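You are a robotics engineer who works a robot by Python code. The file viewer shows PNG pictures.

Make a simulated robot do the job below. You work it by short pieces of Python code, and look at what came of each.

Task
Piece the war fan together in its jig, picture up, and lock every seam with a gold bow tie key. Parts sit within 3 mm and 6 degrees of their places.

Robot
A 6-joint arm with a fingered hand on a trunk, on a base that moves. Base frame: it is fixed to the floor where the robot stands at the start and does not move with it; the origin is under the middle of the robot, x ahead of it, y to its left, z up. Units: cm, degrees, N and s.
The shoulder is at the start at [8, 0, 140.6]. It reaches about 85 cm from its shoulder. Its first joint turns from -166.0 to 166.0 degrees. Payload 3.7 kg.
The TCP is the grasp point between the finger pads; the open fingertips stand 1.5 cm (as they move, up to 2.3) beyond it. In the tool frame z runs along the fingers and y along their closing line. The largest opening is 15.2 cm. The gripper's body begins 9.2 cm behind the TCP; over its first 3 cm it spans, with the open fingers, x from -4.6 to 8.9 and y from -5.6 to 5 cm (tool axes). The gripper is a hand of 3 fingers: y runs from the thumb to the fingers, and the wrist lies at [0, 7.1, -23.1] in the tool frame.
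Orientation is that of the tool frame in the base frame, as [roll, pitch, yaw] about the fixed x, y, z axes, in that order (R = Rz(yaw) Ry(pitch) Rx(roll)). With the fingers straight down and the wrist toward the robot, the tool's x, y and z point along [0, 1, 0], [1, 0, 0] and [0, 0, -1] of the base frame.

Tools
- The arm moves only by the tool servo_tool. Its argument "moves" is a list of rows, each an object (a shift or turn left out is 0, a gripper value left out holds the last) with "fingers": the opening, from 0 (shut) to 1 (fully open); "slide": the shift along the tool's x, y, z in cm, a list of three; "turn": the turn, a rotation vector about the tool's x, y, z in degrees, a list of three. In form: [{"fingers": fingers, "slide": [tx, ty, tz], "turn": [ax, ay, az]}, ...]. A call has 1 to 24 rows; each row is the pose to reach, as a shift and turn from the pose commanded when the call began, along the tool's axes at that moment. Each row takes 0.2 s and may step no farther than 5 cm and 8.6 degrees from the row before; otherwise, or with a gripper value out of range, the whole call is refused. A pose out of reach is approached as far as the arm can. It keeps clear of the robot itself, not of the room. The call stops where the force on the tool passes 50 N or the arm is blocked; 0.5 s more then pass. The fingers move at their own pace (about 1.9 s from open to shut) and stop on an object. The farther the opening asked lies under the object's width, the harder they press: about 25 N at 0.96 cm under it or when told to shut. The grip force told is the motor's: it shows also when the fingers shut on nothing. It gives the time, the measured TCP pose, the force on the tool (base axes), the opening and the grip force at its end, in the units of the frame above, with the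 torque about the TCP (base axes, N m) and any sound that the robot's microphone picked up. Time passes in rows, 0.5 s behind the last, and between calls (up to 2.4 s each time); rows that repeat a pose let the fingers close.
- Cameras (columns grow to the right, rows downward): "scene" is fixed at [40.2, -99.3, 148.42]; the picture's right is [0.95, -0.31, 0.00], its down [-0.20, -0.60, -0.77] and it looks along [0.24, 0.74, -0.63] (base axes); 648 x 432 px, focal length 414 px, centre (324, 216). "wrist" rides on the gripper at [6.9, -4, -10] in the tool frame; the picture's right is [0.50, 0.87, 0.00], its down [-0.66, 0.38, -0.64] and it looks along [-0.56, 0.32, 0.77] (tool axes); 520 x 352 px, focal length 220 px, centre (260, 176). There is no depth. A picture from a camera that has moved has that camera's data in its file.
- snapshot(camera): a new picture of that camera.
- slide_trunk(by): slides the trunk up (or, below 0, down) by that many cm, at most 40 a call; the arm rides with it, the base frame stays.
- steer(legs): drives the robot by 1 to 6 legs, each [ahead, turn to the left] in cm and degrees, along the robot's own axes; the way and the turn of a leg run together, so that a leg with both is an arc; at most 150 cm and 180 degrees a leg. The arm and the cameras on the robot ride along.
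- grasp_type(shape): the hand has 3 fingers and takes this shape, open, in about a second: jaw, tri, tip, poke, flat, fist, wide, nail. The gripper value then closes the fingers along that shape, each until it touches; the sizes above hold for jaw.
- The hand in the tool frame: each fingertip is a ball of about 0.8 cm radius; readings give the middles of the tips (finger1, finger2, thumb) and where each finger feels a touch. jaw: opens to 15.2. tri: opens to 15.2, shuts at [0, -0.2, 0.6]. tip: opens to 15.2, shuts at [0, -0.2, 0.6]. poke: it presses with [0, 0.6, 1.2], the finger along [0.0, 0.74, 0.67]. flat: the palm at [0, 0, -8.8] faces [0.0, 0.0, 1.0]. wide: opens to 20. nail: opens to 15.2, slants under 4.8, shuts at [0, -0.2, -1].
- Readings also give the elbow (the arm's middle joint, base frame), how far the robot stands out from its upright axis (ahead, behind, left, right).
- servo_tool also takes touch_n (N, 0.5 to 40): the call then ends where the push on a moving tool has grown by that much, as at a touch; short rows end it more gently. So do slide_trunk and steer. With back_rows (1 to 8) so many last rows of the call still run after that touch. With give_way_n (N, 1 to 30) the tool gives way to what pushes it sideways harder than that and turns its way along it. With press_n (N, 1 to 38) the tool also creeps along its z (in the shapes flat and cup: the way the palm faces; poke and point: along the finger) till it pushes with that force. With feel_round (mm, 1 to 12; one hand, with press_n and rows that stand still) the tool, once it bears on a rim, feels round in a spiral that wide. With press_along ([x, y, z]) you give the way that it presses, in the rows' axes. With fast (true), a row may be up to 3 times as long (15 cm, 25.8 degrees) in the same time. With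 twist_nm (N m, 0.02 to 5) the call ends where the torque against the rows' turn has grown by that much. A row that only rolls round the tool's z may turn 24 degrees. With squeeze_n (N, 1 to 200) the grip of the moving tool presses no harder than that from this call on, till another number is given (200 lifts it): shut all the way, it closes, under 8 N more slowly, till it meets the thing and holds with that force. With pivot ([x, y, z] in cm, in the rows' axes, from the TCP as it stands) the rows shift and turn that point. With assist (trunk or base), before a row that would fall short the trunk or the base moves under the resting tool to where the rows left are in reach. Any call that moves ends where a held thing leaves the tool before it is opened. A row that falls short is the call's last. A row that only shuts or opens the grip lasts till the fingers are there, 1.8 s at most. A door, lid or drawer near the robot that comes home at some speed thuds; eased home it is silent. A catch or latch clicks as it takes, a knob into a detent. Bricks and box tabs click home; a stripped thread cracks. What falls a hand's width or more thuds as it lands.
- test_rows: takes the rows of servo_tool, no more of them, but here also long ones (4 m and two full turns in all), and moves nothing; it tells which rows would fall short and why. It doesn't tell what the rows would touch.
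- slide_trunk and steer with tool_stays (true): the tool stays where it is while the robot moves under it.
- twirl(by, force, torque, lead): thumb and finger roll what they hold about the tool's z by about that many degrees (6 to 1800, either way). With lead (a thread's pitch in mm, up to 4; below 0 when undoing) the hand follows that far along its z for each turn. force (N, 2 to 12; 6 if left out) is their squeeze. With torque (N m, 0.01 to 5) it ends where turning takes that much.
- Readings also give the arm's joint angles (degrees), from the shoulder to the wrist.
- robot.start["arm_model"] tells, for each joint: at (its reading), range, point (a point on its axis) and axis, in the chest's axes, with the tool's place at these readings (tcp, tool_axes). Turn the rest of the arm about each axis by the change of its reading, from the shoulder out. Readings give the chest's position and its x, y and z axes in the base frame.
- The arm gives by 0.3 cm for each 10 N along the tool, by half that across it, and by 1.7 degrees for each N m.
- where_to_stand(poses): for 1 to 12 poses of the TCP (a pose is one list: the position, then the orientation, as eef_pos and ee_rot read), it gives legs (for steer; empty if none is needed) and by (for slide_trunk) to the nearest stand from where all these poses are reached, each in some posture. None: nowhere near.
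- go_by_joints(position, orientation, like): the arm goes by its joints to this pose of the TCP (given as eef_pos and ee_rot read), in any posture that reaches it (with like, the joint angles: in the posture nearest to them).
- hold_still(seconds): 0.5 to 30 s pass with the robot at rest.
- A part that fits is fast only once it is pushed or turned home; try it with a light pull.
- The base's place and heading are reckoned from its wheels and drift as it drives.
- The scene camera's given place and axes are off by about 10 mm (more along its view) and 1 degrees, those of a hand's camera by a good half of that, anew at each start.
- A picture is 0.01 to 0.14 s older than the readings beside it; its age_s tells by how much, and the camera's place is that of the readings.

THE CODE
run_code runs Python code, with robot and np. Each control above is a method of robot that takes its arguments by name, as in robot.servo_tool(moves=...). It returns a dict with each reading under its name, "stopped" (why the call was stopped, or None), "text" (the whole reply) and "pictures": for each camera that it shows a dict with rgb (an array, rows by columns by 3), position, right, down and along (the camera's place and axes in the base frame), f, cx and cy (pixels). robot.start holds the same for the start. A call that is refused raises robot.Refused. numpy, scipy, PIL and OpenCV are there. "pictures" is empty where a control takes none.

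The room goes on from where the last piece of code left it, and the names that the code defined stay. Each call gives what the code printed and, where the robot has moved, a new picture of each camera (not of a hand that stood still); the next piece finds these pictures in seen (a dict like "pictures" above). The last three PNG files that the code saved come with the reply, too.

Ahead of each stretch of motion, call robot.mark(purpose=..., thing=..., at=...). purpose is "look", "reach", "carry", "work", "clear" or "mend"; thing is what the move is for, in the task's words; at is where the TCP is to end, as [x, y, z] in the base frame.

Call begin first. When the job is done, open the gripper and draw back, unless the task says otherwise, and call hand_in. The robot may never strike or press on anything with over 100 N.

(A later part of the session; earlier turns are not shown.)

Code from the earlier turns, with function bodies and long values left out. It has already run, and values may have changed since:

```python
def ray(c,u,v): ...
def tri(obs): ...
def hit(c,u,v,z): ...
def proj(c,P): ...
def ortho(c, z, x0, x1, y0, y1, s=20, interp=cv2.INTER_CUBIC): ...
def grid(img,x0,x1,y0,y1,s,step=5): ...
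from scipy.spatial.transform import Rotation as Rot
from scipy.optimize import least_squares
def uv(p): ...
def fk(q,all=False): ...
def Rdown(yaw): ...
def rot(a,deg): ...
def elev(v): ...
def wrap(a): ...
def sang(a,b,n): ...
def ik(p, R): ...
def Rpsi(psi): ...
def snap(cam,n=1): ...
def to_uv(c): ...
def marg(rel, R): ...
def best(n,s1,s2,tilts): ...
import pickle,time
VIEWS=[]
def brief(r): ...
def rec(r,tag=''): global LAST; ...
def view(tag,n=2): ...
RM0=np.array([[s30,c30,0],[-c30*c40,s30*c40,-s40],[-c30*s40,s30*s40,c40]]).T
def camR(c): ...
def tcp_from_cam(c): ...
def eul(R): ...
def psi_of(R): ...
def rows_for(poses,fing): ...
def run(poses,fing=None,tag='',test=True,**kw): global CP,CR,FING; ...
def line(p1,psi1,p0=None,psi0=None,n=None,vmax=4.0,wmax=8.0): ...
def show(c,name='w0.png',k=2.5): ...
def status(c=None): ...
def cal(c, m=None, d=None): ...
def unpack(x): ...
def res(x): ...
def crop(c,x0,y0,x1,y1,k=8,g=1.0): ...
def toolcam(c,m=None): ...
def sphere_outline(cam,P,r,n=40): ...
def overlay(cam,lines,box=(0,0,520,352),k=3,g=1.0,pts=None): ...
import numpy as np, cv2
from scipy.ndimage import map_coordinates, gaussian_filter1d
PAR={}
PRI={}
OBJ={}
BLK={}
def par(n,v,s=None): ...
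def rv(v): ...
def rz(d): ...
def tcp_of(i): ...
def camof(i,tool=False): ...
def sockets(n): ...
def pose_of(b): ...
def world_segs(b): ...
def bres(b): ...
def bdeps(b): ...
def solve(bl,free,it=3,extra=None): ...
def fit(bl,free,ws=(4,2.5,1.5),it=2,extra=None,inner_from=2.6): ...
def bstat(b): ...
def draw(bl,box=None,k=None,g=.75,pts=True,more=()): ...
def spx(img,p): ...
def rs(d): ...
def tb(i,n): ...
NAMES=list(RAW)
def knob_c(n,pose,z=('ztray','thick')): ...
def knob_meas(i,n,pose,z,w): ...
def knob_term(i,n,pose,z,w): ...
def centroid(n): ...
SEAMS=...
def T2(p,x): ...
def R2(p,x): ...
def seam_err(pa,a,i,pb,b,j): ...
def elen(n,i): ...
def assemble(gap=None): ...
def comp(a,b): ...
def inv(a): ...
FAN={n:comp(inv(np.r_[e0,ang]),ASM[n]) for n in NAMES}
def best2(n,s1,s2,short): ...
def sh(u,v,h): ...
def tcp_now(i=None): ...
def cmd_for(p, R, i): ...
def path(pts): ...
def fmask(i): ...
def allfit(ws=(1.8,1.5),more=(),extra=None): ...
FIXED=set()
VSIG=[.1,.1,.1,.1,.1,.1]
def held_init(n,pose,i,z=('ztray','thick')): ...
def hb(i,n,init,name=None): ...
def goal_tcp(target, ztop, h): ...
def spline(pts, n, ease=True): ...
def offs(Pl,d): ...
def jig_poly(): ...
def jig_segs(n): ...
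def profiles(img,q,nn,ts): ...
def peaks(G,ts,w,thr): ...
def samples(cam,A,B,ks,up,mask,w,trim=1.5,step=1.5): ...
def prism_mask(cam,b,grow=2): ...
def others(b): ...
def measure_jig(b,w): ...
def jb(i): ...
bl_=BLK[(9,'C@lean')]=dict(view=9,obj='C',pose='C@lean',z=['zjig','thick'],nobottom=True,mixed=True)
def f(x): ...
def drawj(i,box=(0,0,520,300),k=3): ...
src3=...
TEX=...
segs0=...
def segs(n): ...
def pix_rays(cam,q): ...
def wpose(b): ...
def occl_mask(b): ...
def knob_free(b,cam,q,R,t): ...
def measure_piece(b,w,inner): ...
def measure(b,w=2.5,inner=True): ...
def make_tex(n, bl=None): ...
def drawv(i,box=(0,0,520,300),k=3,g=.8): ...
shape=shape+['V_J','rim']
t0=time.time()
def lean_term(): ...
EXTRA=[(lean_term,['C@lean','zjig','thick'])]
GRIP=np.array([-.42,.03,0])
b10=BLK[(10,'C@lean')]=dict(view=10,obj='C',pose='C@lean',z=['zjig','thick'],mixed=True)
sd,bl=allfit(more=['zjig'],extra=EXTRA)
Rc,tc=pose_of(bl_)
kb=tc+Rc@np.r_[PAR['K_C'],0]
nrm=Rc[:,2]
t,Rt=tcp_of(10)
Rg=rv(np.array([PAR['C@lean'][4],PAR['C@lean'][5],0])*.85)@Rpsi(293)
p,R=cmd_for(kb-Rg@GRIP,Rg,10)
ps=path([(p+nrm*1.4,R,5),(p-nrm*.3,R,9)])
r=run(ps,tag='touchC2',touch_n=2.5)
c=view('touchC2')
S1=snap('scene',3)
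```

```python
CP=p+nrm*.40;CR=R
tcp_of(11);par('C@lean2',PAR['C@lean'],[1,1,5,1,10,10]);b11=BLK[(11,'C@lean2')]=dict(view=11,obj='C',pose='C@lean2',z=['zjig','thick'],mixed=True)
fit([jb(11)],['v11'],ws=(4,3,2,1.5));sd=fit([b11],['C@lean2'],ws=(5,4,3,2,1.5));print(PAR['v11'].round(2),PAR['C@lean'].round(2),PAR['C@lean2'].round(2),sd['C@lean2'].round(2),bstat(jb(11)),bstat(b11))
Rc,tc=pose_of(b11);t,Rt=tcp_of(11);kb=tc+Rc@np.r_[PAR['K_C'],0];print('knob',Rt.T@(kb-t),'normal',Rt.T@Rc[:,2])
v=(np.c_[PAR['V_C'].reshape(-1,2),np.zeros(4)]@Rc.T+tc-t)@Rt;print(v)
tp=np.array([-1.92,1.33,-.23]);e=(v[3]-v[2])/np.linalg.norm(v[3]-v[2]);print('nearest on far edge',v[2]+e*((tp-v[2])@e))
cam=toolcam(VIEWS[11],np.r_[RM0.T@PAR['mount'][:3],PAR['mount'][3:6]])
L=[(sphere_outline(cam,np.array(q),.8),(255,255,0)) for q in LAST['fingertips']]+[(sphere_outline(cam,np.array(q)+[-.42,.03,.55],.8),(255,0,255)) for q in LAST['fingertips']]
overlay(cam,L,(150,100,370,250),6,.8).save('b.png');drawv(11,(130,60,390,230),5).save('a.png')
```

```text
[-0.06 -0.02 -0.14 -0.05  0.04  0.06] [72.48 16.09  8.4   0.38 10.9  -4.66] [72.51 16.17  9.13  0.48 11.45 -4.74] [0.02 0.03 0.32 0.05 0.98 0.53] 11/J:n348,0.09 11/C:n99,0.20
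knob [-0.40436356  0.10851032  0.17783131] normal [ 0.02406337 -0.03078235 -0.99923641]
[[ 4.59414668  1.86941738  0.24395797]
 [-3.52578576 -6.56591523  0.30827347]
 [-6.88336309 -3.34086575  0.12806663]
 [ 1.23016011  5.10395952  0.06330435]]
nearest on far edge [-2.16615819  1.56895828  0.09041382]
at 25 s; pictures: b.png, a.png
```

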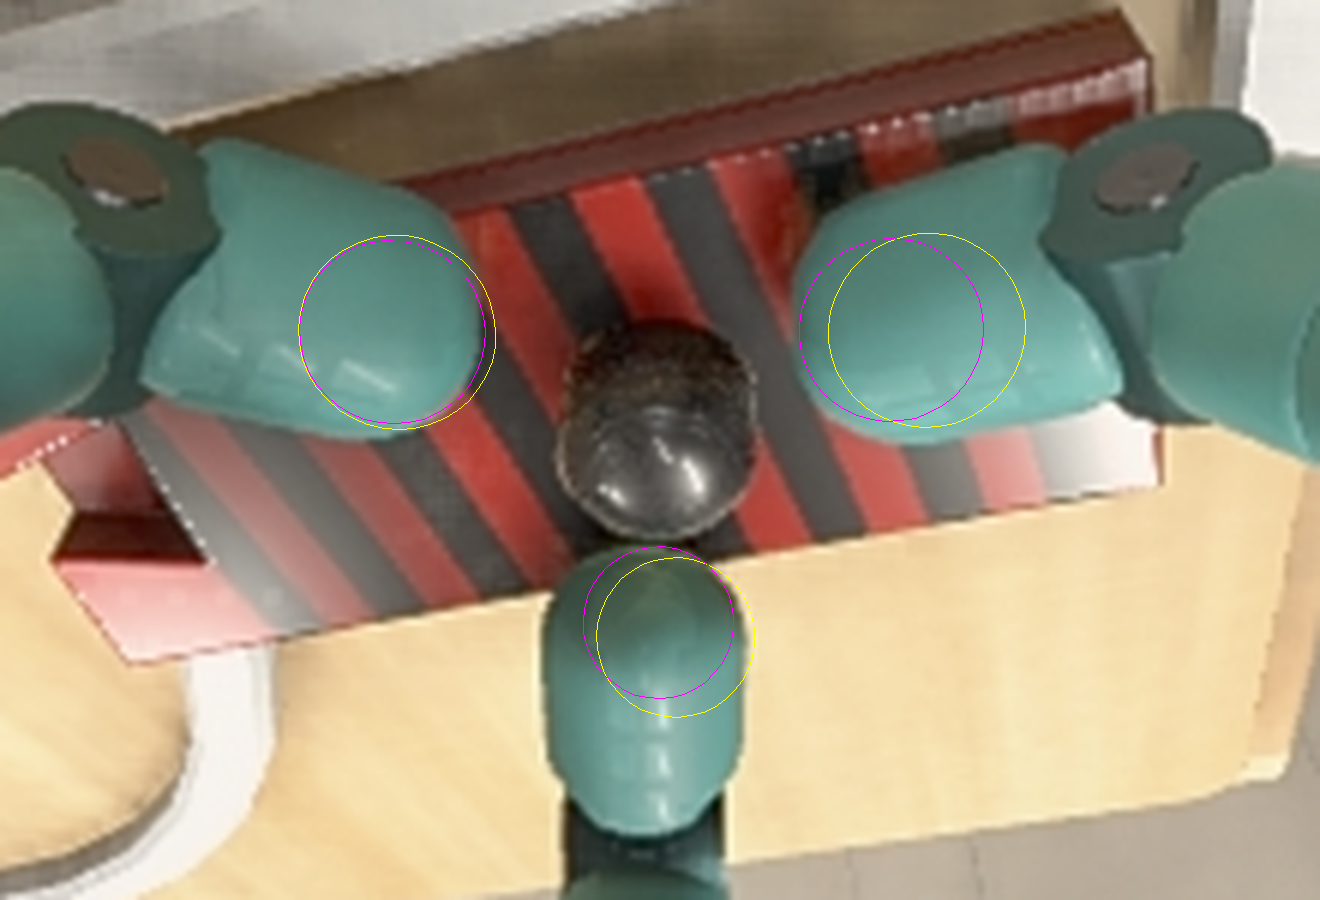

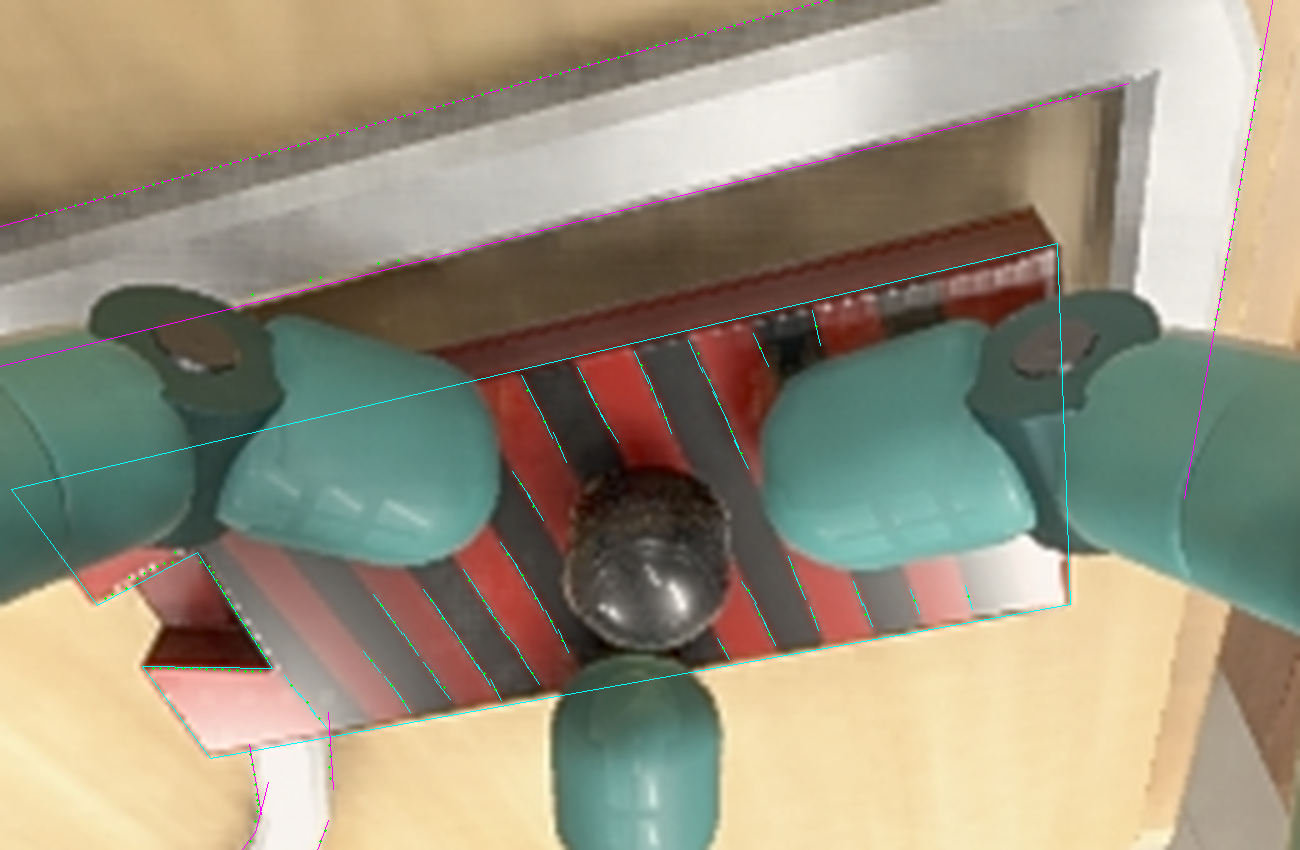

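```python
GRIP=np.array([-.40,.08,.4])
r=run([(CP,CR)]*3,fing=0,tag='closeC2',squeeze_n=10);c=view('closeC2');status(c);print(r.get('touch'),r.get('mean force'))
crop(c,170,100,350,240,7,.7).save('a.png')
b12=hb(12,'C',held_init('C','C@lean2',11,('zjig','thick')));b12['mixed']=True;sd=fit([b12],[b12['pose']],ws=(5,4,3,2,1.5));print(PAR[b12['pose']].round(2),bstat(b12))
```

```text
t 27.0 pos [72.1, 16.2, 81.23] rot [173.0, 7.3, -157.4] F [0.2, -0.1, 0.2] T [-0.03, -0.04, 0.02] w 1.62 gf 7.5 stop None
  tips [[1.49, 0.91, -1.06], [-0.69, 0.45, -1.13], [-0.05, -1.72, -1.1]] q [-39.0, 15.3, 0.0, 73.7, -33.7, -88.8, -76.8] chest [27.54, -1.18, 140.66]
  view 12 camTCP [72.37 16.22 81.12] [ 173.03    7.46 -157.47] cmd [72.29 16.07 81.2 ] [ 172.82    7.35 -157.44]
[[1.16, 0.42, -0.91], [-0.17, 0.21, -0.89], [0.37, -1.13, -0.91]] [0.0, -0.1, 0.49]
[ 2.5000e-01 -4.3000e-01 -1.0574e+02  8.0000e-02 -1.0000e-02 -6.2000e-01] 12/C:n91,0.21
at 27 s; pictures: scene, wrist, a.png
```

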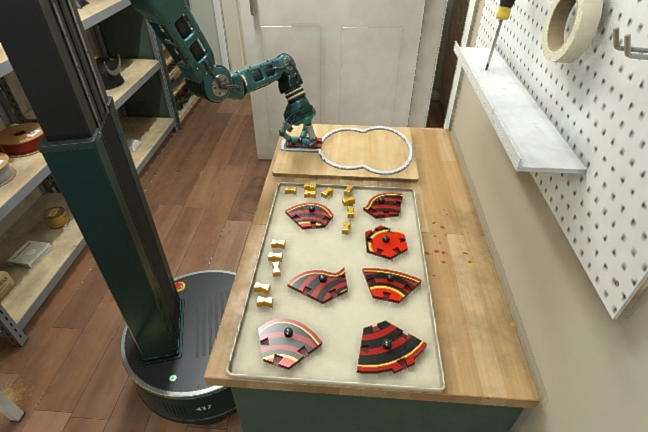

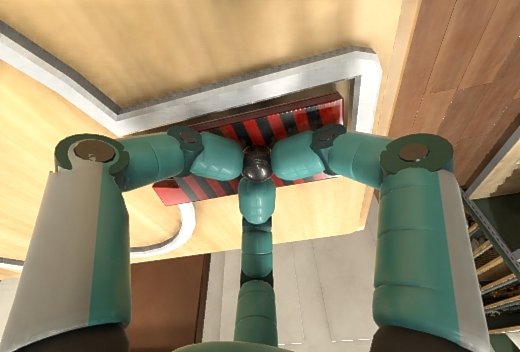

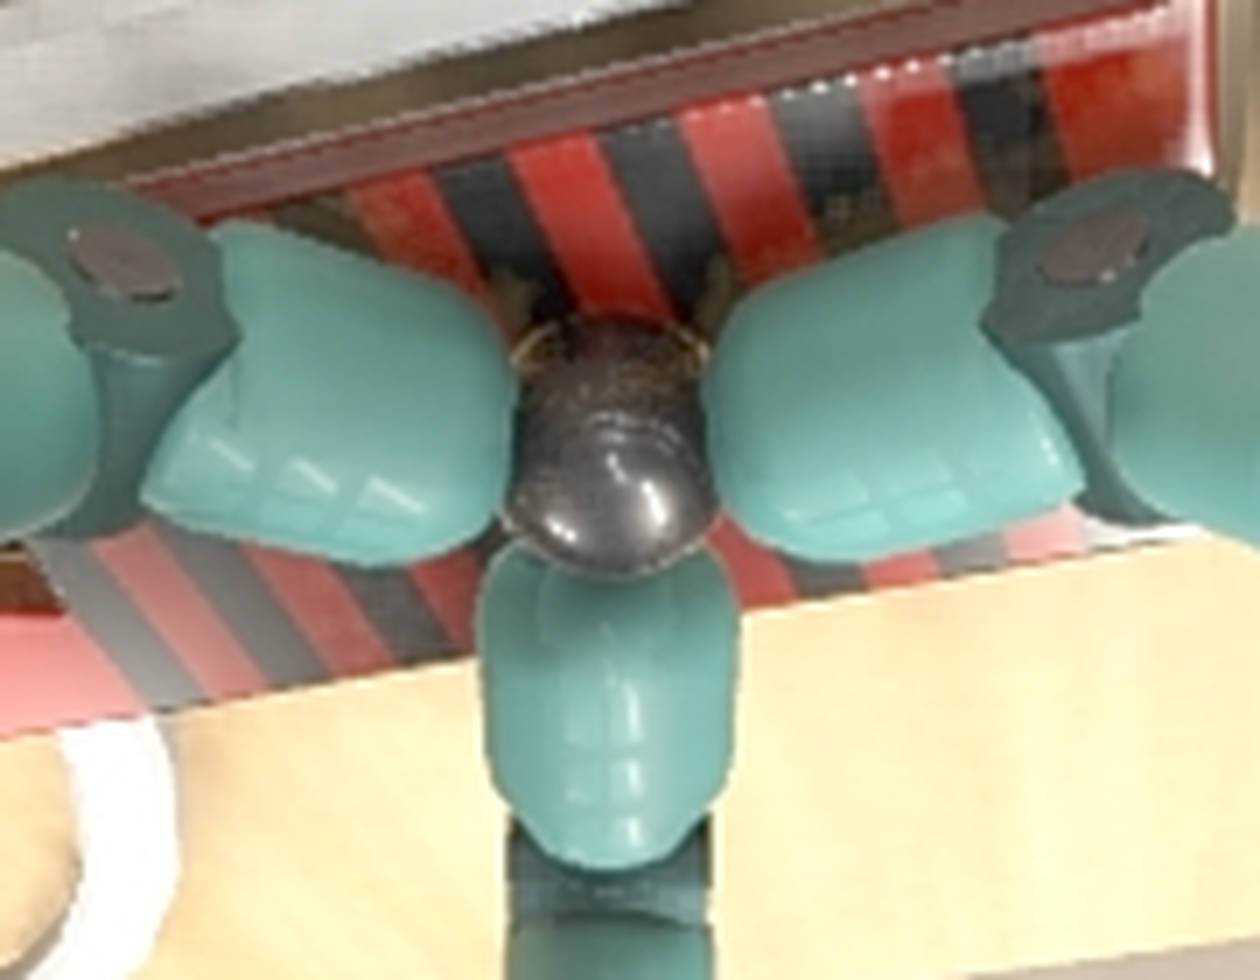

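```python
GRIP=np.array([-.52,.06,.4])
def sdist(Pl,X):
    # signed distance of points to polygon, positive inside (CCW)
    a=Pl;e=np.roll(Pl,-1,0)-Pl;d=X[:,None]-a;s=np.clip((d*e).sum(-1)/(e*e).sum(-1),0,1);D=np.linalg.norm(d-s[...,None]*e,axis=-1);j=D.argmin(1)
    sg=np.array([cv2.pointPolygonTest((Pl*100).astype(np.float32),(float(x[0]*100),float(x[1]*100)),False) for x in X]);return D[np.arange(len(X)),j]*np.where(sg>=0,1,-1)
def outer_pts(n,step=.6):
    v=PAR['V_'+n].reshape(-1,2);o=[]
    for e in range(len(v)):
        if e in OBJ[n]['se']: continue
        a,b=v[e],v[(e+1)%len(v)];m=max(1,int(np.linalg.norm(b-a)/step));o+=[a+(b-a)*(k+.5)/m for k in range(m)]
    return np.array(o).reshape(-1,2)
def layout(fixed={},gc=None,verbose=True):
    Pl=jig_poly();OP={n:outer_pts(n) for n in NAMES};fr=[n for n in NAMES if n not in fixed]
    def un(x): return {**{n:x[3*k:3*k+3] for k,n in enumerate(fr)},**fixed}
    def f(x):
        ps=un(x);g,c=x[-2:] if gc is None else gc;o=[]
        for a,i,b,j in SEAMS:
            e=seam_err(ps[a],a,i,ps[b],b,j);o+=[e[0]-g,e[1],np.radians(e[2])*elen(a,i)/3.5]
        for n in fr:
            if len(OP[n]): o+=list((sdist(Pl,T2(ps[n],OP[n]))-c)*.3)
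        return np.array(o)
    s=least_squares(f,np.r_[np.ravel([FAN[n] for n in fr]),.15,.1],loss='soft_l1',f_scale=.04);ps=un(s.x)
    if verbose:
        print('gap,clear',s.x[-2:].round(3))
        print(' '.join('%s%s%s'%(a,b,seam_err(ps[a],a,i,ps[b],b,j).round(2)) for a,i,b,j in SEAMS))
        print(' '.join('%s%s'%(n,np.percentile(sdist(Pl,T2(ps[n],OP[n])),[0,15,50,85,100]).round(2)) for n in NAMES if len(OP[n])))
    return ps
FAN=layout()
def tgt(n): return comp(PAR['J@j'],FAN[n])
for n in NAMES: print(n,FAN[n].round(2),uv([*T2(tgt(n),PAR['K_'+n]),0]))
print(T2(FAN['C'],PAR['V_C'].reshape(-1,2)).round(2),jig_poly()[:2])
```

```text
gap,clear [-0.073  0.08 ]
HC[-0.08 -0.    0.33] HE[-0.07  0.02  0.16] EG[-0.08  0.01  0.46] GF[-0.12  0.02 -0.16] FA[-0.07  0.    0.8 ] AB[-0.09 -0.02 -0.66] BH[-0.07  0.01  0.17] HD[-0.13  0.    0.5 ] BD[-0.07  0.01  0.97] AD[-0.05  0.01 -0.13] FD[-0.01  0.04  0.64] GD[-0.07 -0.09 -0.37] ED[ 0.11 -0.01 -5.39]
E[0.02 0.05 0.1  0.14 0.17] F[0.03 0.05 0.08 0.12 0.16] G[0.   0.03 0.06 0.11 0.17] H[0.01 0.04 0.07 0.1  0.13] A[0.01 0.03 0.08 0.11 0.18] B[0.   0.06 0.09 0.13 0.34] C[0.06 0.06 0.08 0.08 0.09]
E [23.1   8.6  13.57] [78.5 50.3  0. ]
F [ 37.75  -0.57 -57.5 ] [93.2 40.9  0. ]
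G [34.11  9.49  3.9 ] [89.6 50.9  0. ]
H [ 16.83   0.69 -96.52] [72.3 42.5  0. ]
A [  32.5    -9.64 -138.25] [87.7 31.6  0. ]
B [ 21.97  -8.43 153.34] [76.9 33.   0. ]
D [27.86 -0.45 74.14] [82.9 41.3  0. ]
C [ 4.84 -0.3  32.19] [60.2 41.9  0. ]
[[ 0.12 -2.34]
 [11.82 -2.33]
 [11.82  2.33]
 [ 0.11  2.33]] [[ 0.05127903 -2.40016971]
 [12.4628176  -2.41983993]]
at 27 s; pictures: none, as the robot has not moved
```

```python
def ztop(): return PAR['zjig'][0]+PAR['thick'][0]
fit([jb(12)],['v12'],ws=(4,3,2,1.5))
h=PAR[b12['pose']].copy();h[4:]=0
g,Rg=goal_tcp(tgt('C'),ztop()+1.15,h);p,R=cmd_for(g,Rg,12)
robot.mark(purpose='carry',thing='handle piece of the war fan',at=list(g-[0,0,1.15]))
Rm=rv(Rot.from_matrix(R@CR.T).as_rotvec(degrees=True)*.3)@CR
r=run(path([(CP+[0,0,1.0]+(p-CP)*[.2,.2,0],Rm,2),(p,R,3)]),tag='hoverC2');c=view('hoverC2');status(c);print(r.get('touch'))
def look_place(n,h,placed=(),ws=(4,3,2,1.5),pic=True):
    i=len(VIEWS)-1;tcp_of(i);b=hb(i,n,h);b['mixed']=True
    bs=[jb(i)]+[pb(i,m) for m in placed]
    fit([b],[b['pose']],ws=ws);sd=fit(bs,['v%d'%i],ws=ws);R_,t_=wpose(b)
    cur=np.r_[t_[:2],np.degrees(np.arctan2(R_[1,0]-R_[0,1],R_[0,0]+R_[1,1]))];e=comp(inv(PAR['J@j']),cur)-FAN[n];e[2]=wrap(e[2])
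    print('held',PAR[b['pose']].round(2),'view',PAR['v%d'%i].round(2),sd['v%d'%i].round(3),[bstat(x) for x in [b]+bs])
    print('  err in jig frame',e.round(2),'height',round(t_[2]-ztop(),2),'tilt',np.degrees(R_[:2,2]).round(2))
    if pic: drawv(i,(60,0,460,280),3).save('a.png')
    return b
def pb(i,n): return BLK.setdefault((i,n+'@j'),dict(view=i,obj=n,pose=n+'@j',z=['zjig','thick'],mixed=True))
b13=look_place('C',PAR[b12['pose']])
```

```text
t 28.4 pos [71.27, 15.65, 81.61] rot [-179.9, -0.1, -155.9] F [0.2, -0.5, -0.7] T [0.01, 0.0, -0.03] w 1.45 gf 7.3 stop None
  tips [[1.48, 0.93, -1.06], [-0.79, 0.5, -1.1], [0.03, -1.68, -0.92]] q [-42.4, 20.2, 0.0, 66.4, -39.1, -95.2, -78.5] chest [27.53, -1.15, 140.67]
  view 13 camTCP [71.49 15.75 81.6 ] [ 1.7997e+02 -1.0000e-02 -1.5580e+02] cmd [71.52 15.76 81.81] [ 1.7977e+02 -1.0000e-02 -1.5557e+02]
[[1.26, 0.45, -0.89], [-0.19, 0.22, -0.89], [0.32, -1.1, -1.0]]
held [ 2.6000e-01 -4.3000e-01 -1.0504e+02  9.0000e-02 -1.7700e+00 -1.3900e+00] view [-0.02  0.08 -0.03 -0.04  0.09 -0.05] [0.006 0.006 0.01  0.068 0.035 0.031] ['13/C:n54,0.13', '13/J:n360,0.13']
  err in jig frame [-0.05 -0.08  0.35] height 1.12 tilt [-0.44 -2.16]
at 28 s; pictures: scene, wrist, a.png
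```

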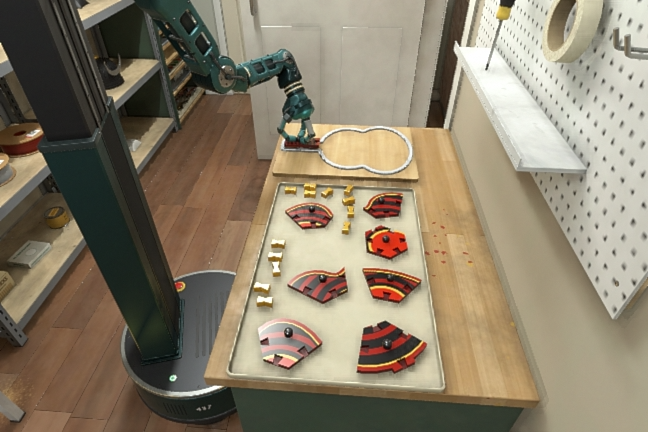

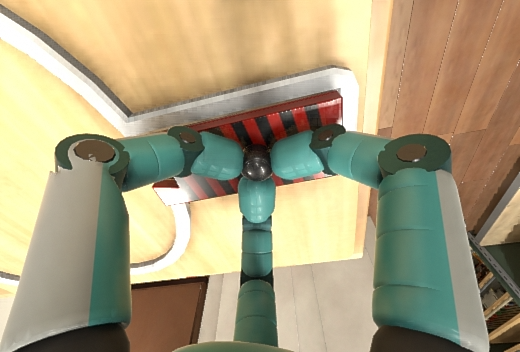

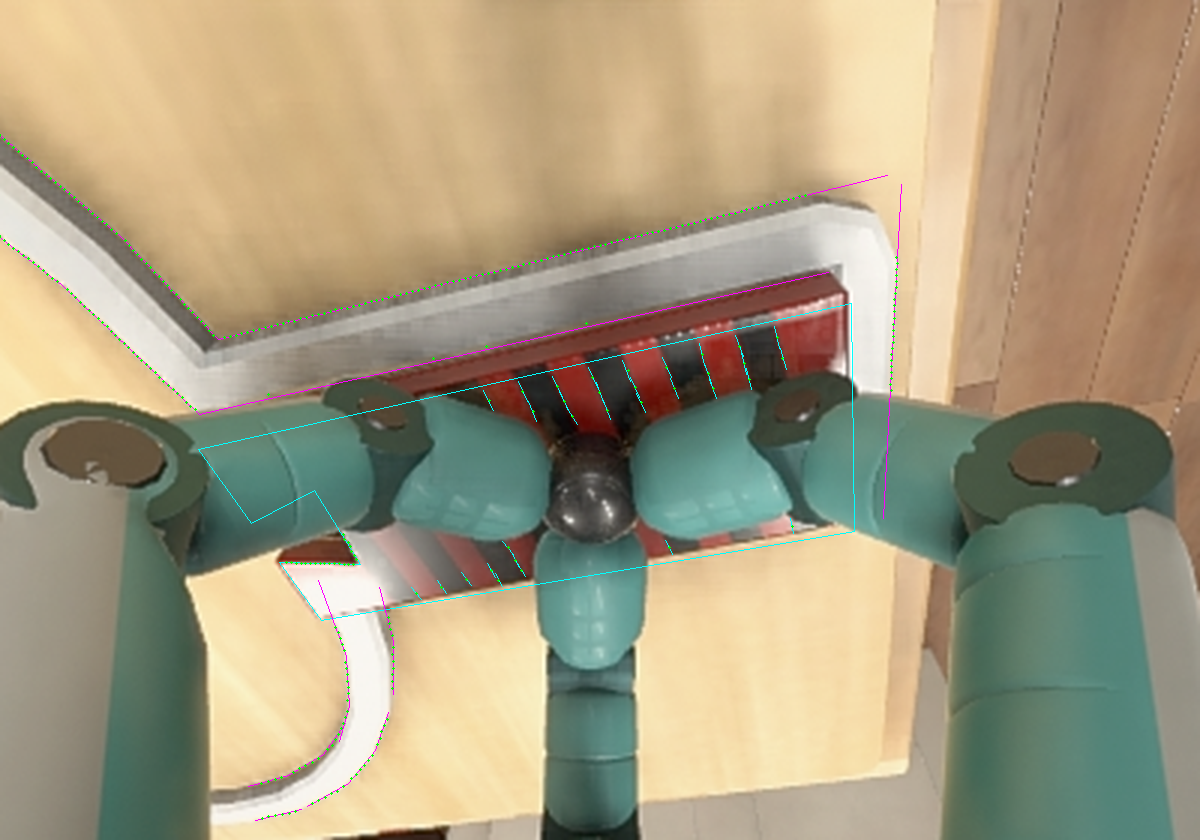

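```python
def place_err(b,n):
    R_,t_=wpose(b);cur=np.r_[t_[:2],np.degrees(np.arctan2(R_[1,0]-R_[0,1],R_[0,0]+R_[1,1]))];e=comp(inv(PAR['J@j']),cur)-FAN[n];e[2]=wrap(e[2])
    print('  err in jig frame',e.round(2),'height',round(t_[2]-ztop(),2),'tilt',np.degrees(R_[:2,2]).round(2));return e
for b in (b12,b13):
    b['mixed']=False;sd=fit([b],[b['pose']],ws=(5,4,3,2,1.5));print(PAR[b['pose']].round(2),sd[b['pose']].round(2),bstat(b))
fit([jb(13)],['v13'],ws=(2,1.5));place_err(b13,'C')
sd,bl=allfit(more=['zjig'],extra=EXTRA)
for k in ['mount','ztray','zjig','thick','rim','v9','v10','v11','v12','v13',b13['pose']]: print(k,PAR[k].round(3),sd[k].round(3))
FAN=layout();place_err(b13,'C')
R_,t_=wpose(b13);Jp=PAR['J@j']
print(T2(inv(Jp),(np.c_[PAR['V_C'].reshape(-1,2),-np.ones(4)]@R_.T+t_)[:,:2]).round(2),jig_poly()[:2].round(2))
drawv(13,(140,55,380,220),6).save('a.png')
```

```text
[ 3.3000e-01 -5.0000e-01 -1.0507e+02  5.0000e-02 -1.6300e+00 -1.6100e+00] [0.   0.01 0.08 0.01 0.16 0.18] 12/C:n367,0.25
[ 3.6000e-01 -5.6000e-01 -1.0497e+02  1.0000e-01 -1.6000e+00 -2.4100e+00] [0.01 0.01 0.11 0.01 0.19 0.19] 13/C:n350,0.45
  err in jig frame [-0.03 -0.25  0.43] height 1.12 tilt [-1.44 -2.42]
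mount [-0.383  0.335  0.005 -0.331 -0.82   0.582 -0.016] [0.034 0.034 0.117 0.038 0.038 0.031 0.073]
ztray [77.987] [0.123]
zjig [79.382] [0.125]
thick [1.048] [0.005]
rim [1.149 0.813 0.175] [0.007 0.016 0.018]
v9 [ 0.024 -0.051  0.073  0.036  0.131  0.034] [0.037 0.032 0.043 0.081 0.051 0.045]
v10 [-0.03   0.063 -0.001 -0.09  -0.023 -0.035] [0.037 0.035 0.043 0.068 0.055 0.047]
v11 [-0.032 -0.023 -0.087 -0.034  0.025  0.058] [0.037 0.034 0.042 0.072 0.051 0.049]
v12 [-0.039 -0.023 -0.088 -0.051  0.051  0.082] [0.037 0.034 0.042 0.069 0.042 0.045]
v13 [-0.     0.081  0.02  -0.033  0.062 -0.053] [0.037 0.031 0.043 0.074 0.049 0.045]
C@h13 [ 3.51000e-01 -5.40000e-01 -1.05115e+02  1.02000e-01 -1.37100e+00
 -2.30000e+00] [0.033 0.032 0.113 0.118 0.201 0.208]
gap,clear [-0.079  0.076]
HC[-0.09  0.    0.22] HE[-0.08  0.01  0.22] EG[-0.09  0.01  0.44] GF[-0.12  0.02 -0.17] FA[-0.08  0.    0.83] AB[-0.1  -0.02 -0.71] BH[-0.08  0.01  0.18] HD[-0.14  0.    0.51] BD[-0.07  0.01  0.99] AD[-0.05  0.01 -0.16] FD[-0.01  0.04  0.63] GD[-0.08 -0.11 -0.39] ED[ 0.11 -0.01 -5.45]
E[0.03 0.05 0.09 0.14 0.17] F[0.03 0.05 0.08 0.12 0.16] G[-0.    0.02  0.06  0.11  0.16] H[0.01 0.03 0.07 0.1  0.11] A[0.01 0.03 0.08 0.11 0.18] B[-0.01  0.05  0.09  0.14  0.33] C[0.05 0.06 0.07 0.08 0.09]
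  err in jig frame [-0.02 -0.22  0.3 ] height 1.09 tilt [-1.46 -2.18]
[[ 0.13 -2.53]
 [11.83 -2.47]
 [11.82  2.18]
 [ 0.1   2.14]] [[ 0.07 -2.4 ]
 [12.47 -2.42]]
at 28 s; pictures: a.png
```

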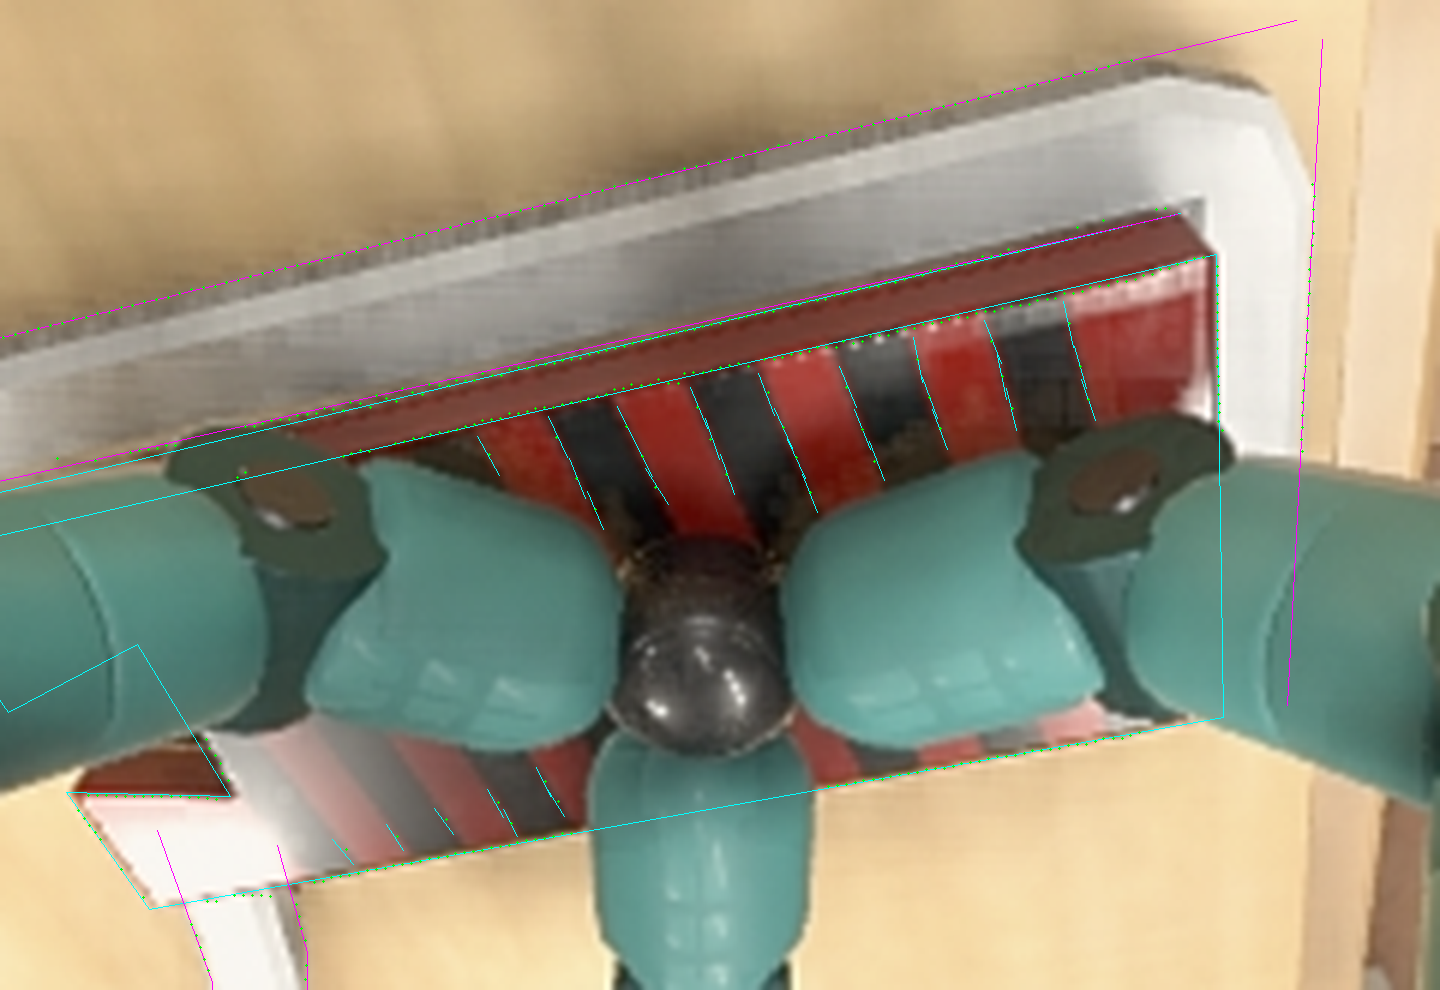

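```python
def jig_vec(e): return np.r_[R2(PAR['J@j'],e[:2]),0]
def descend(p,R,d0,d1,tag,touch=3,step=.2,pre=None):
    # p: command at nominal seat; goes to d0 above it, then down to d1 (negative = below)
    global CP,CR
    n=int(np.ceil((d0-d1)/step));ps=path((pre or [])+[(p+[0,0,d0],R,2),(p+[0,0,d1],R,n)])
    r=run(ps,tag=tag,touch_n=touch)
    if r['stopped']:
        CR=R;CP=np.array([p[0],p[1],np.nan])
    return r
def fix_cp(c,zoff):
    if np.isnan(CP[2]): CP[2]=tcp_from_cam(c)[0][2]+zoff
zoff=CP[2]-tcp_from_cam(VIEWS[13])[0][2]
p=CP+jig_vec([.03,.17])-[0,0,1.09];R=rz(-.3)@CR
r=descend(p,R,1.0,-.35,'setC');c=view('setC');fix_cp(c,zoff);status(c);print(r.get('touch'),zoff)
b14=look_place('C',PAR[b13['pose']],ws=(3,2,1.5));drawv(14,(140,55,380,220),6).save('a.png')
```

```text
STOPPED stopped in row 9: the force on the tool changed by as much as was asked; the commanded pose now lies on the row's line, as far along as the tool got
t 30.8 pos [71.5, 15.84, 80.62] rot [-179.9, -0.1, -155.9] F [0.2, 2.1, 0.3] T [0.0, 0.02, -0.02] w 1.44 gf 10.2 stop stopped in row 9: the force on the tool changed by as much as was asked; the commanded pose now lies on the row's line, as far along as the tool got
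  tips [[1.48, 0.93, -1.06], [-0.79, 0.5, -1.1], [0.0, -1.75, -1.07]] q [-42.3, 21.2, 0.0, 62.5, -38.9, -92.9, -76.6] chest [27.53, -1.13, 140.67]
  view 14 camTCP [71.6  15.97 80.62] [ 1.7995e+02 -3.0000e-02 -1.5597e+02] cmd [71.61 15.91 80.83] [ 1.7977e+02 -1.0000e-02 -1.5587e+02]
[[1.21, 0.35, -0.67], [-0.23, 0.2, -0.84], [0.3, -1.08, -0.86]] 0.2048205075370504
held [ 2.800e-01 -4.500e-01 -1.054e+02  6.000e-02 -1.920e+00 -1.020e+00] view [ 0.09  0.03 -0.06 -0.07 -0.01  0.05] [0.005 0.004 0.007 0.054 0.034 0.031] ['14/C:n58,0.12', '14/J:n416,0.12']
  err in jig frame [ 0.08  0.13 -0.05] height 0.07 tilt [-0.11 -2.14]
at 31 s; pictures: scene, wrist, a.png
```

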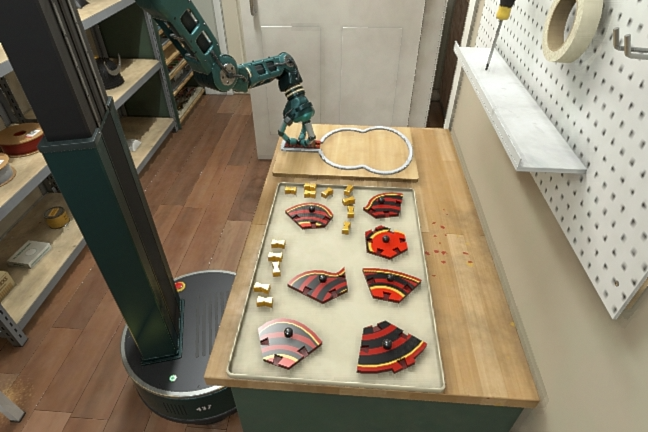

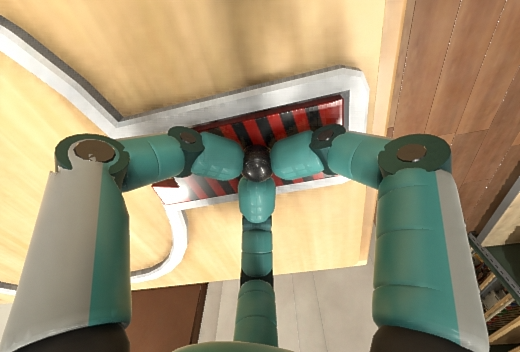

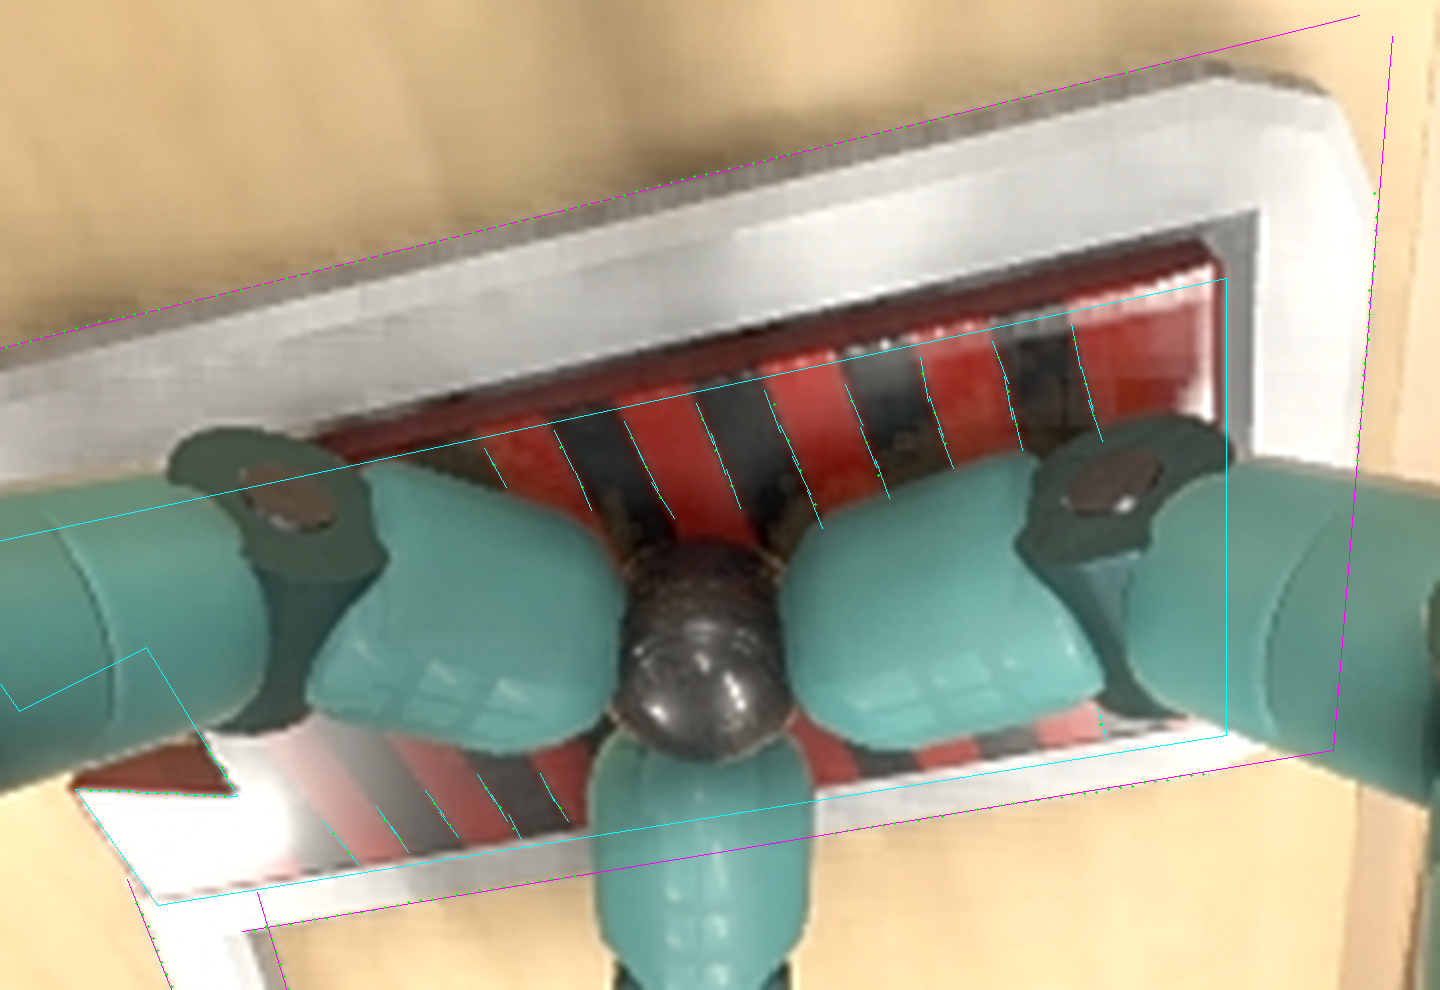

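```python
b14['off']=True;b13['off']=True
robot.mark(purpose='clear',thing='handle piece of the war fan',at=list(CP+[0,0,7]))
p0=CP.copy()
ps=[(p0+[0,0,.05],CR),(p0+[0,0,.1],CR),(p0+[0,0,.3],CR),(p0+[0,0,1.8],CR),(p0+[0,0,4.3],CR),(p0+[0,0,7],CR)]
r=run(ps,fing=[.2,.2,.2,.22,.26,.26],tag='clearC');c=view('clearC');status(c)
def check_placed(n,placed,ws=(3,2,1.5),mixed=True):
    i=len(VIEWS)-1;tcp_of(i)
    if n+'@j' not in PAR: par(n+'@j',tgt(n),[.5,.5,5])
    bs=[jb(i)]+[pb(i,m) for m in placed if m!=n];b=pb(i,n);fit(bs,['v%d'%i],ws=(4,)+ws)
    sd=fit([b],[n+'@j'],ws=ws);sd=fit(bs+[b],['v%d'%i,n+'@j'],ws=(1.5,))
    e=comp(inv(PAR['J@j']),PAR[n+'@j'])-FAN[n];e[2]=wrap(e[2]);print(n,'off place',e.round(2),sd[n+'@j'].round(2),'view',PAR['v%d'%i].round(2),[bstat(x) for x in bs+[b]])
    return b
b=check_placed('C',[]);drawv(15,(120,10,380,200),5).save('a.png')
```

```text
t 33.3 pos [71.66, 15.85, 87.51] rot [180.0, -0.1, -155.9] F [-0.2, 0.3, 0.3] T [-0.01, -0.02, -0.02] w 3.85 gf 0.1 stop None
  tips [[2.43, 1.39, -1.02], [-2.46, 1.43, -1.01], [0.02, -2.73, -0.98]] q [-42.2, 20.0, 0.0, 79.4, -40.5, -105.0, -87.0] chest [27.52, -1.19, 140.66]
  view 15 camTCP [71.84 16.02 87.44] [ 1.7993e+02 -5.0000e-02 -1.5584e+02] cmd [71.61 15.91 87.83] [ 1.7977e+02 -1.0000e-02 -1.5587e+02]
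C off place [ 0.08 -0.03 -0.24] [0.01 0.02 0.17] view [ 0.03 -0.09  0.15  0.    0.   -0.  ] ['15/J:n325,0.16', '15/C:n191,0.28']
at 33 s; pictures: scene, wrist, a.png
```

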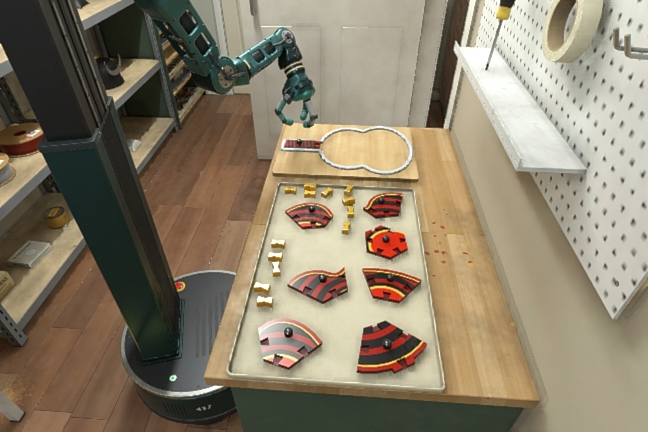

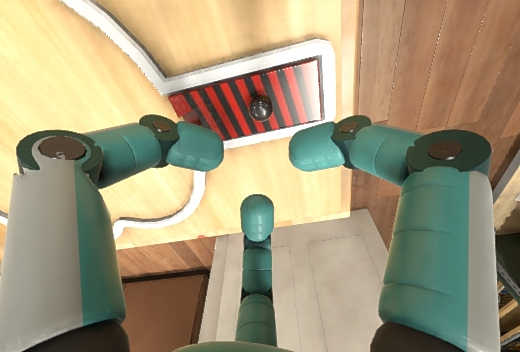

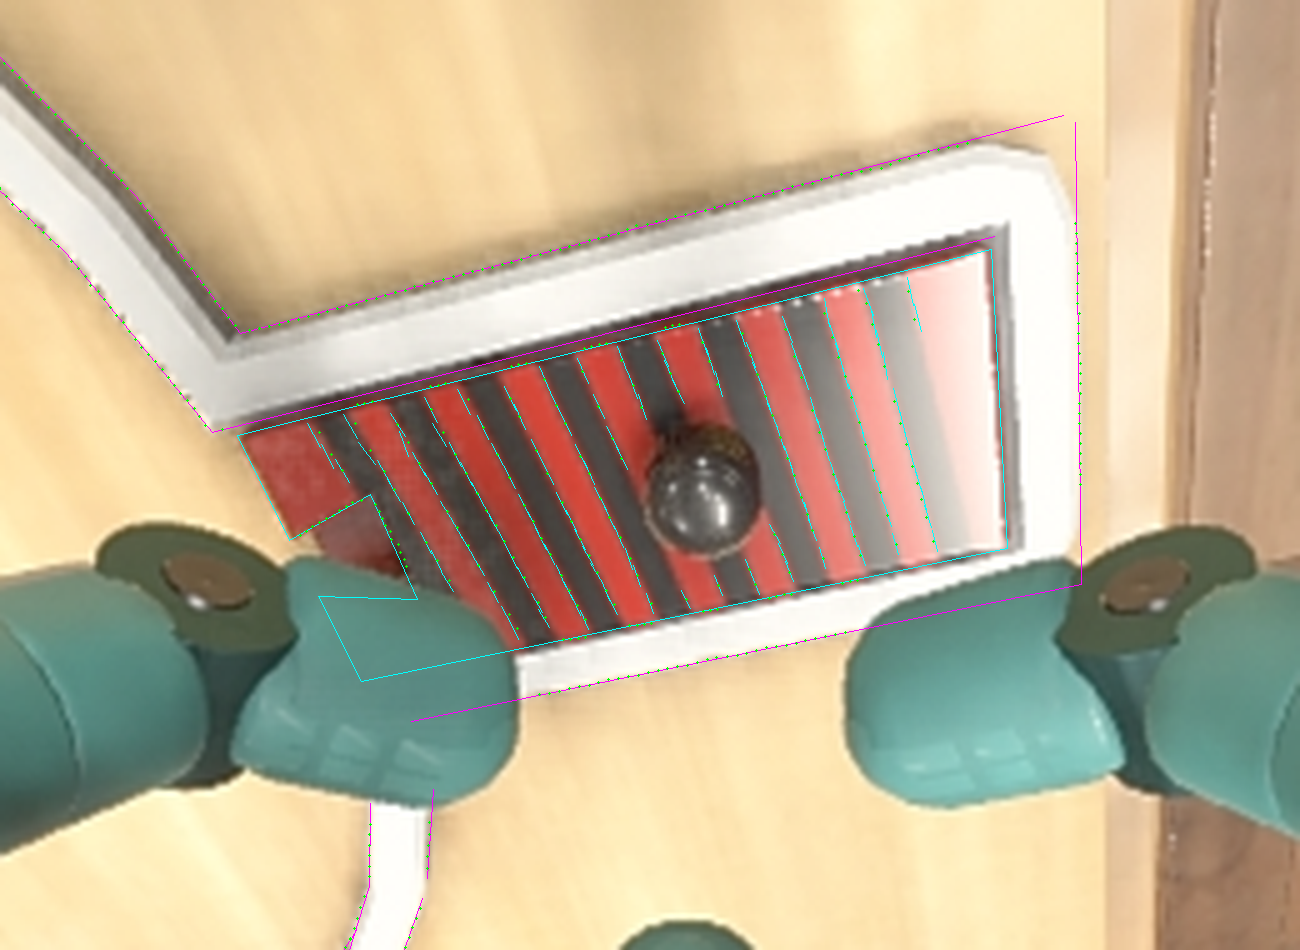

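```python
src4=r'''
def tcp_of(i):
    c=VIEWS[i]
    if 'T' not in c: c['T']=tcp_from_cam(c)
    if 'v%d'%i not in PAR: par('v%d'%i,np.zeros(6),VSIG)
    d=PAR['v%d'%i];t,R=c['T'][0]+d[:3],rv(d[3:])@c['T'][1];s=c.get('stand',0)
    if s:
        p=PAR['base%d'%s];Rz=rz(p[2]);o=np.array([70,-15,0.]);t=o+Rz@(t-o)+[p[0],p[1],0];R=Rz@R
    return t,R
BT={1.:0,.35:1,.6:2,.8:3,.5:4}
def bres(b):
    cam=camof(b['view'],b.get('tool',False));A,B,*_=world_segs(b);a=proj(cam,A)[b['I']];e=proj(cam,B)[b['I']]-a;d=b['PX']-a
    r=(e[:,0]*d[:,1]-e[:,1]*d[:,0])/np.hypot(e[:,0],e[:,1])
    if b['view']!='S':
        if b.get('BIof') is not b['WT']: b['BI']=np.array([BT.get(float(w),5) for w in b['WT']],int);b['BIof']=b['WT']
        r=r-np.r_[PAR['bias'],0][b['BI']]
    return r
def bdeps(b):
    n=b['obj'];d=[b['pose'],'bias']+list(b.get('z',[]))+list(OBJ[n].get('deps',['V_'+n,'S_'+n,'sock','thick']))
    if b['view']=='S': d+=['scene']
    else:
        d+=['mount']
        if not b.get('tool'): d+=['v%d'%b['view'],'base%d'%VIEWS[b['view']].get('stand',0)]
    return list(dict.fromkeys(d))
def retex(n):
    T=TEX[n];k0=len(segs0(n));num=np.zeros(len(T));den=np.zeros(len(T))
    for b in BLK.values():
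        if b['obj']!=n or b.get('off') or b['view']=='S' or not len(b.get('I',[])): continue
        cam=camof(b['view'],b.get('tool',False));R,t=pose_of(b);g=b['I']>=k0
        if not g.any(): continue
        k=b['I'][g]-k0;D=pix_rays(cam,b['PX'][g]);s=((t-cam['position'])@R[:,2])/(D@R[:,2]);X=((cam['position']+D*s[:,None]-t)@R)[:,:2]
        o=((X-T[k,:2])*T[k,2:4]).sum(1);w=(cam['f']/s)**2*abs(D@R[:,2])/(1+(o/.06)**2);np.add.at(num,k,w*o);np.add.at(den,k,w)
    o=num/np.maximum(den,1e-9);T[:,:2]+=T[:,2:4]*o[:,None];return round(float(o.std()),3)
'''
exec(src4);par('bias',np.zeros(5),.2)
STAND=0
_view=view
def view(tag,n=2):
    c=_view(tag,n);c['stand']=STAND;return c
for rep in range(2):
    sd,bl=allfit(ws=(1.5,),more=['zjig','bias'],extra=EXTRA);print([retex(n) for n in NAMES])
for k in ['mount','ztray','zjig','thick','rim','sock','bias']: print(k,PAR[k].round(3),sd[k].round(3))
FAN=layout();print(elen('C',0),jig_poly()[:2].round(2),(comp(inv(PAR['J@j']),PAR['C@j'])-FAN['C']).round(2))
print(' '.join(bstat(b) for b in bl if len(b['I'])))
```

```text
[0.009, 0.017, 0.013, 0.08, 0.02, 0.072, 0.06, 0.015]
[0.003, 0.004, 0.003, 0.006, 0.004, 0.006, 0.007, 0.004]
mount [-0.363  0.325 -0.013 -0.319 -0.8    0.583 -0.003] [0.033 0.033 0.12  0.037 0.036 0.029 0.072]
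ztray [77.979] [0.126]
zjig [79.321] [0.125]
thick [1.075] [0.008]
rim [1.159 0.821 0.181] [0.009 0.019 0.02 ]
sock [0.553 1.006 1.679] [0.01  0.012 0.01 ]
bias [-0.146  0.155  0.184 -0.031  0.051] [0.038 0.073 0.063 0.048 0.116]
gap,clear [-0.082  0.077]
HC[-0.09 -0.01  0.22] HE[-0.08  0.01  0.2 ] EG[-0.09  0.    0.32] GF[-0.12  0.02 -0.18] FA[-0.08  0.    0.72] AB[-0.11 -0.02 -0.6 ] BH[-0.09  0.    0.17] HD[-0.14  0.01  0.58] BD[-0.07  0.01  0.99] AD[-0.04  0.01 -0.03] FD[-0.03  0.03  0.67] GD[-0.08 -0.08 -0.32] ED[ 0.1  -0.01 -5.25]
E[0.02 0.06 0.1  0.13 0.15] F[0.04 0.05 0.07 0.11 0.16] G[-0.    0.03  0.06  0.12  0.17] H[-0.01  0.02  0.06  0.09  0.13] A[0.01 0.03 0.08 0.11 0.18] B[-0.05  0.04  0.08  0.14  0.38] C[0.06 0.07 0.07 0.08 0.09]
4.6702980566278285 [[ 0.02 -2.41]
 [12.47 -2.43]] [ 0.08 -0.04 -0.17]
1/E:n426,0.13 1/F:n355,0.17 1/G:n171,0.18 1/H:n174,0.11 1/A:n313,0.16 1/B:n155,0.13 1/D:n253,0.18 1/C:n419,0.11 2/E:n176,0.15 2/F:n271,0.15 2/A:n464,0.14 2/B:n250,0.16 2/D:n205,0.16 2/C:n352,0.09 0/E:n428,0.13 0/F:n405,0.11 0/G:n405,0.09 0/H:n340,0.06 0/D:n194,0.15 0/C:n57,0.17 S/E:n113,0.32 S/F:n106,0.28 S/G:n87,0.19 S/H:n119,0.20 S/A:n69,0.29 S/B:n65,0.40 S/D:n86,0.41 S/C:n99,0.33 4/E:n144,0.12 4/F:n116,0.12 4/A:n305,0.13 4/D:n126,0.12 4/B:n270,0.13 4/C:n249,0.12 5/E:n49,0.10 5/F:n85,0.15 5/A:n281,0.15 5/D:n213,0.15 5/B:n290,0.15 5/C:n374,0.13 6/E:n51,0.09 6/F:n69,0.12 6/A:n296,0.16 6/D:n210,0.14 6/B:n296,0.15 7/E:n31,0.14 7/F:n183,0.18 7/A:n204,0.12 7/D:n172,0.17 7/B:n285,0.11 6/C:n358,0.14 7/C:n356,0.22 8/C:n362,0.16 9/C:n186,0.15 8/J:n369,0.17 9/J:n395,0.20 10/J:n438,0.21 10/C:n113,0.06 11/C:n101,0.10 11/J:n345,0.10 12/C:n366,0.21 12/J:n402,0.10 13/J:n359,0.11 14/J:n418,0.13 15/J:n326,0.16 15/C:n190,0.13
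at 33 s; pictures: none, as the robot has not moved
```

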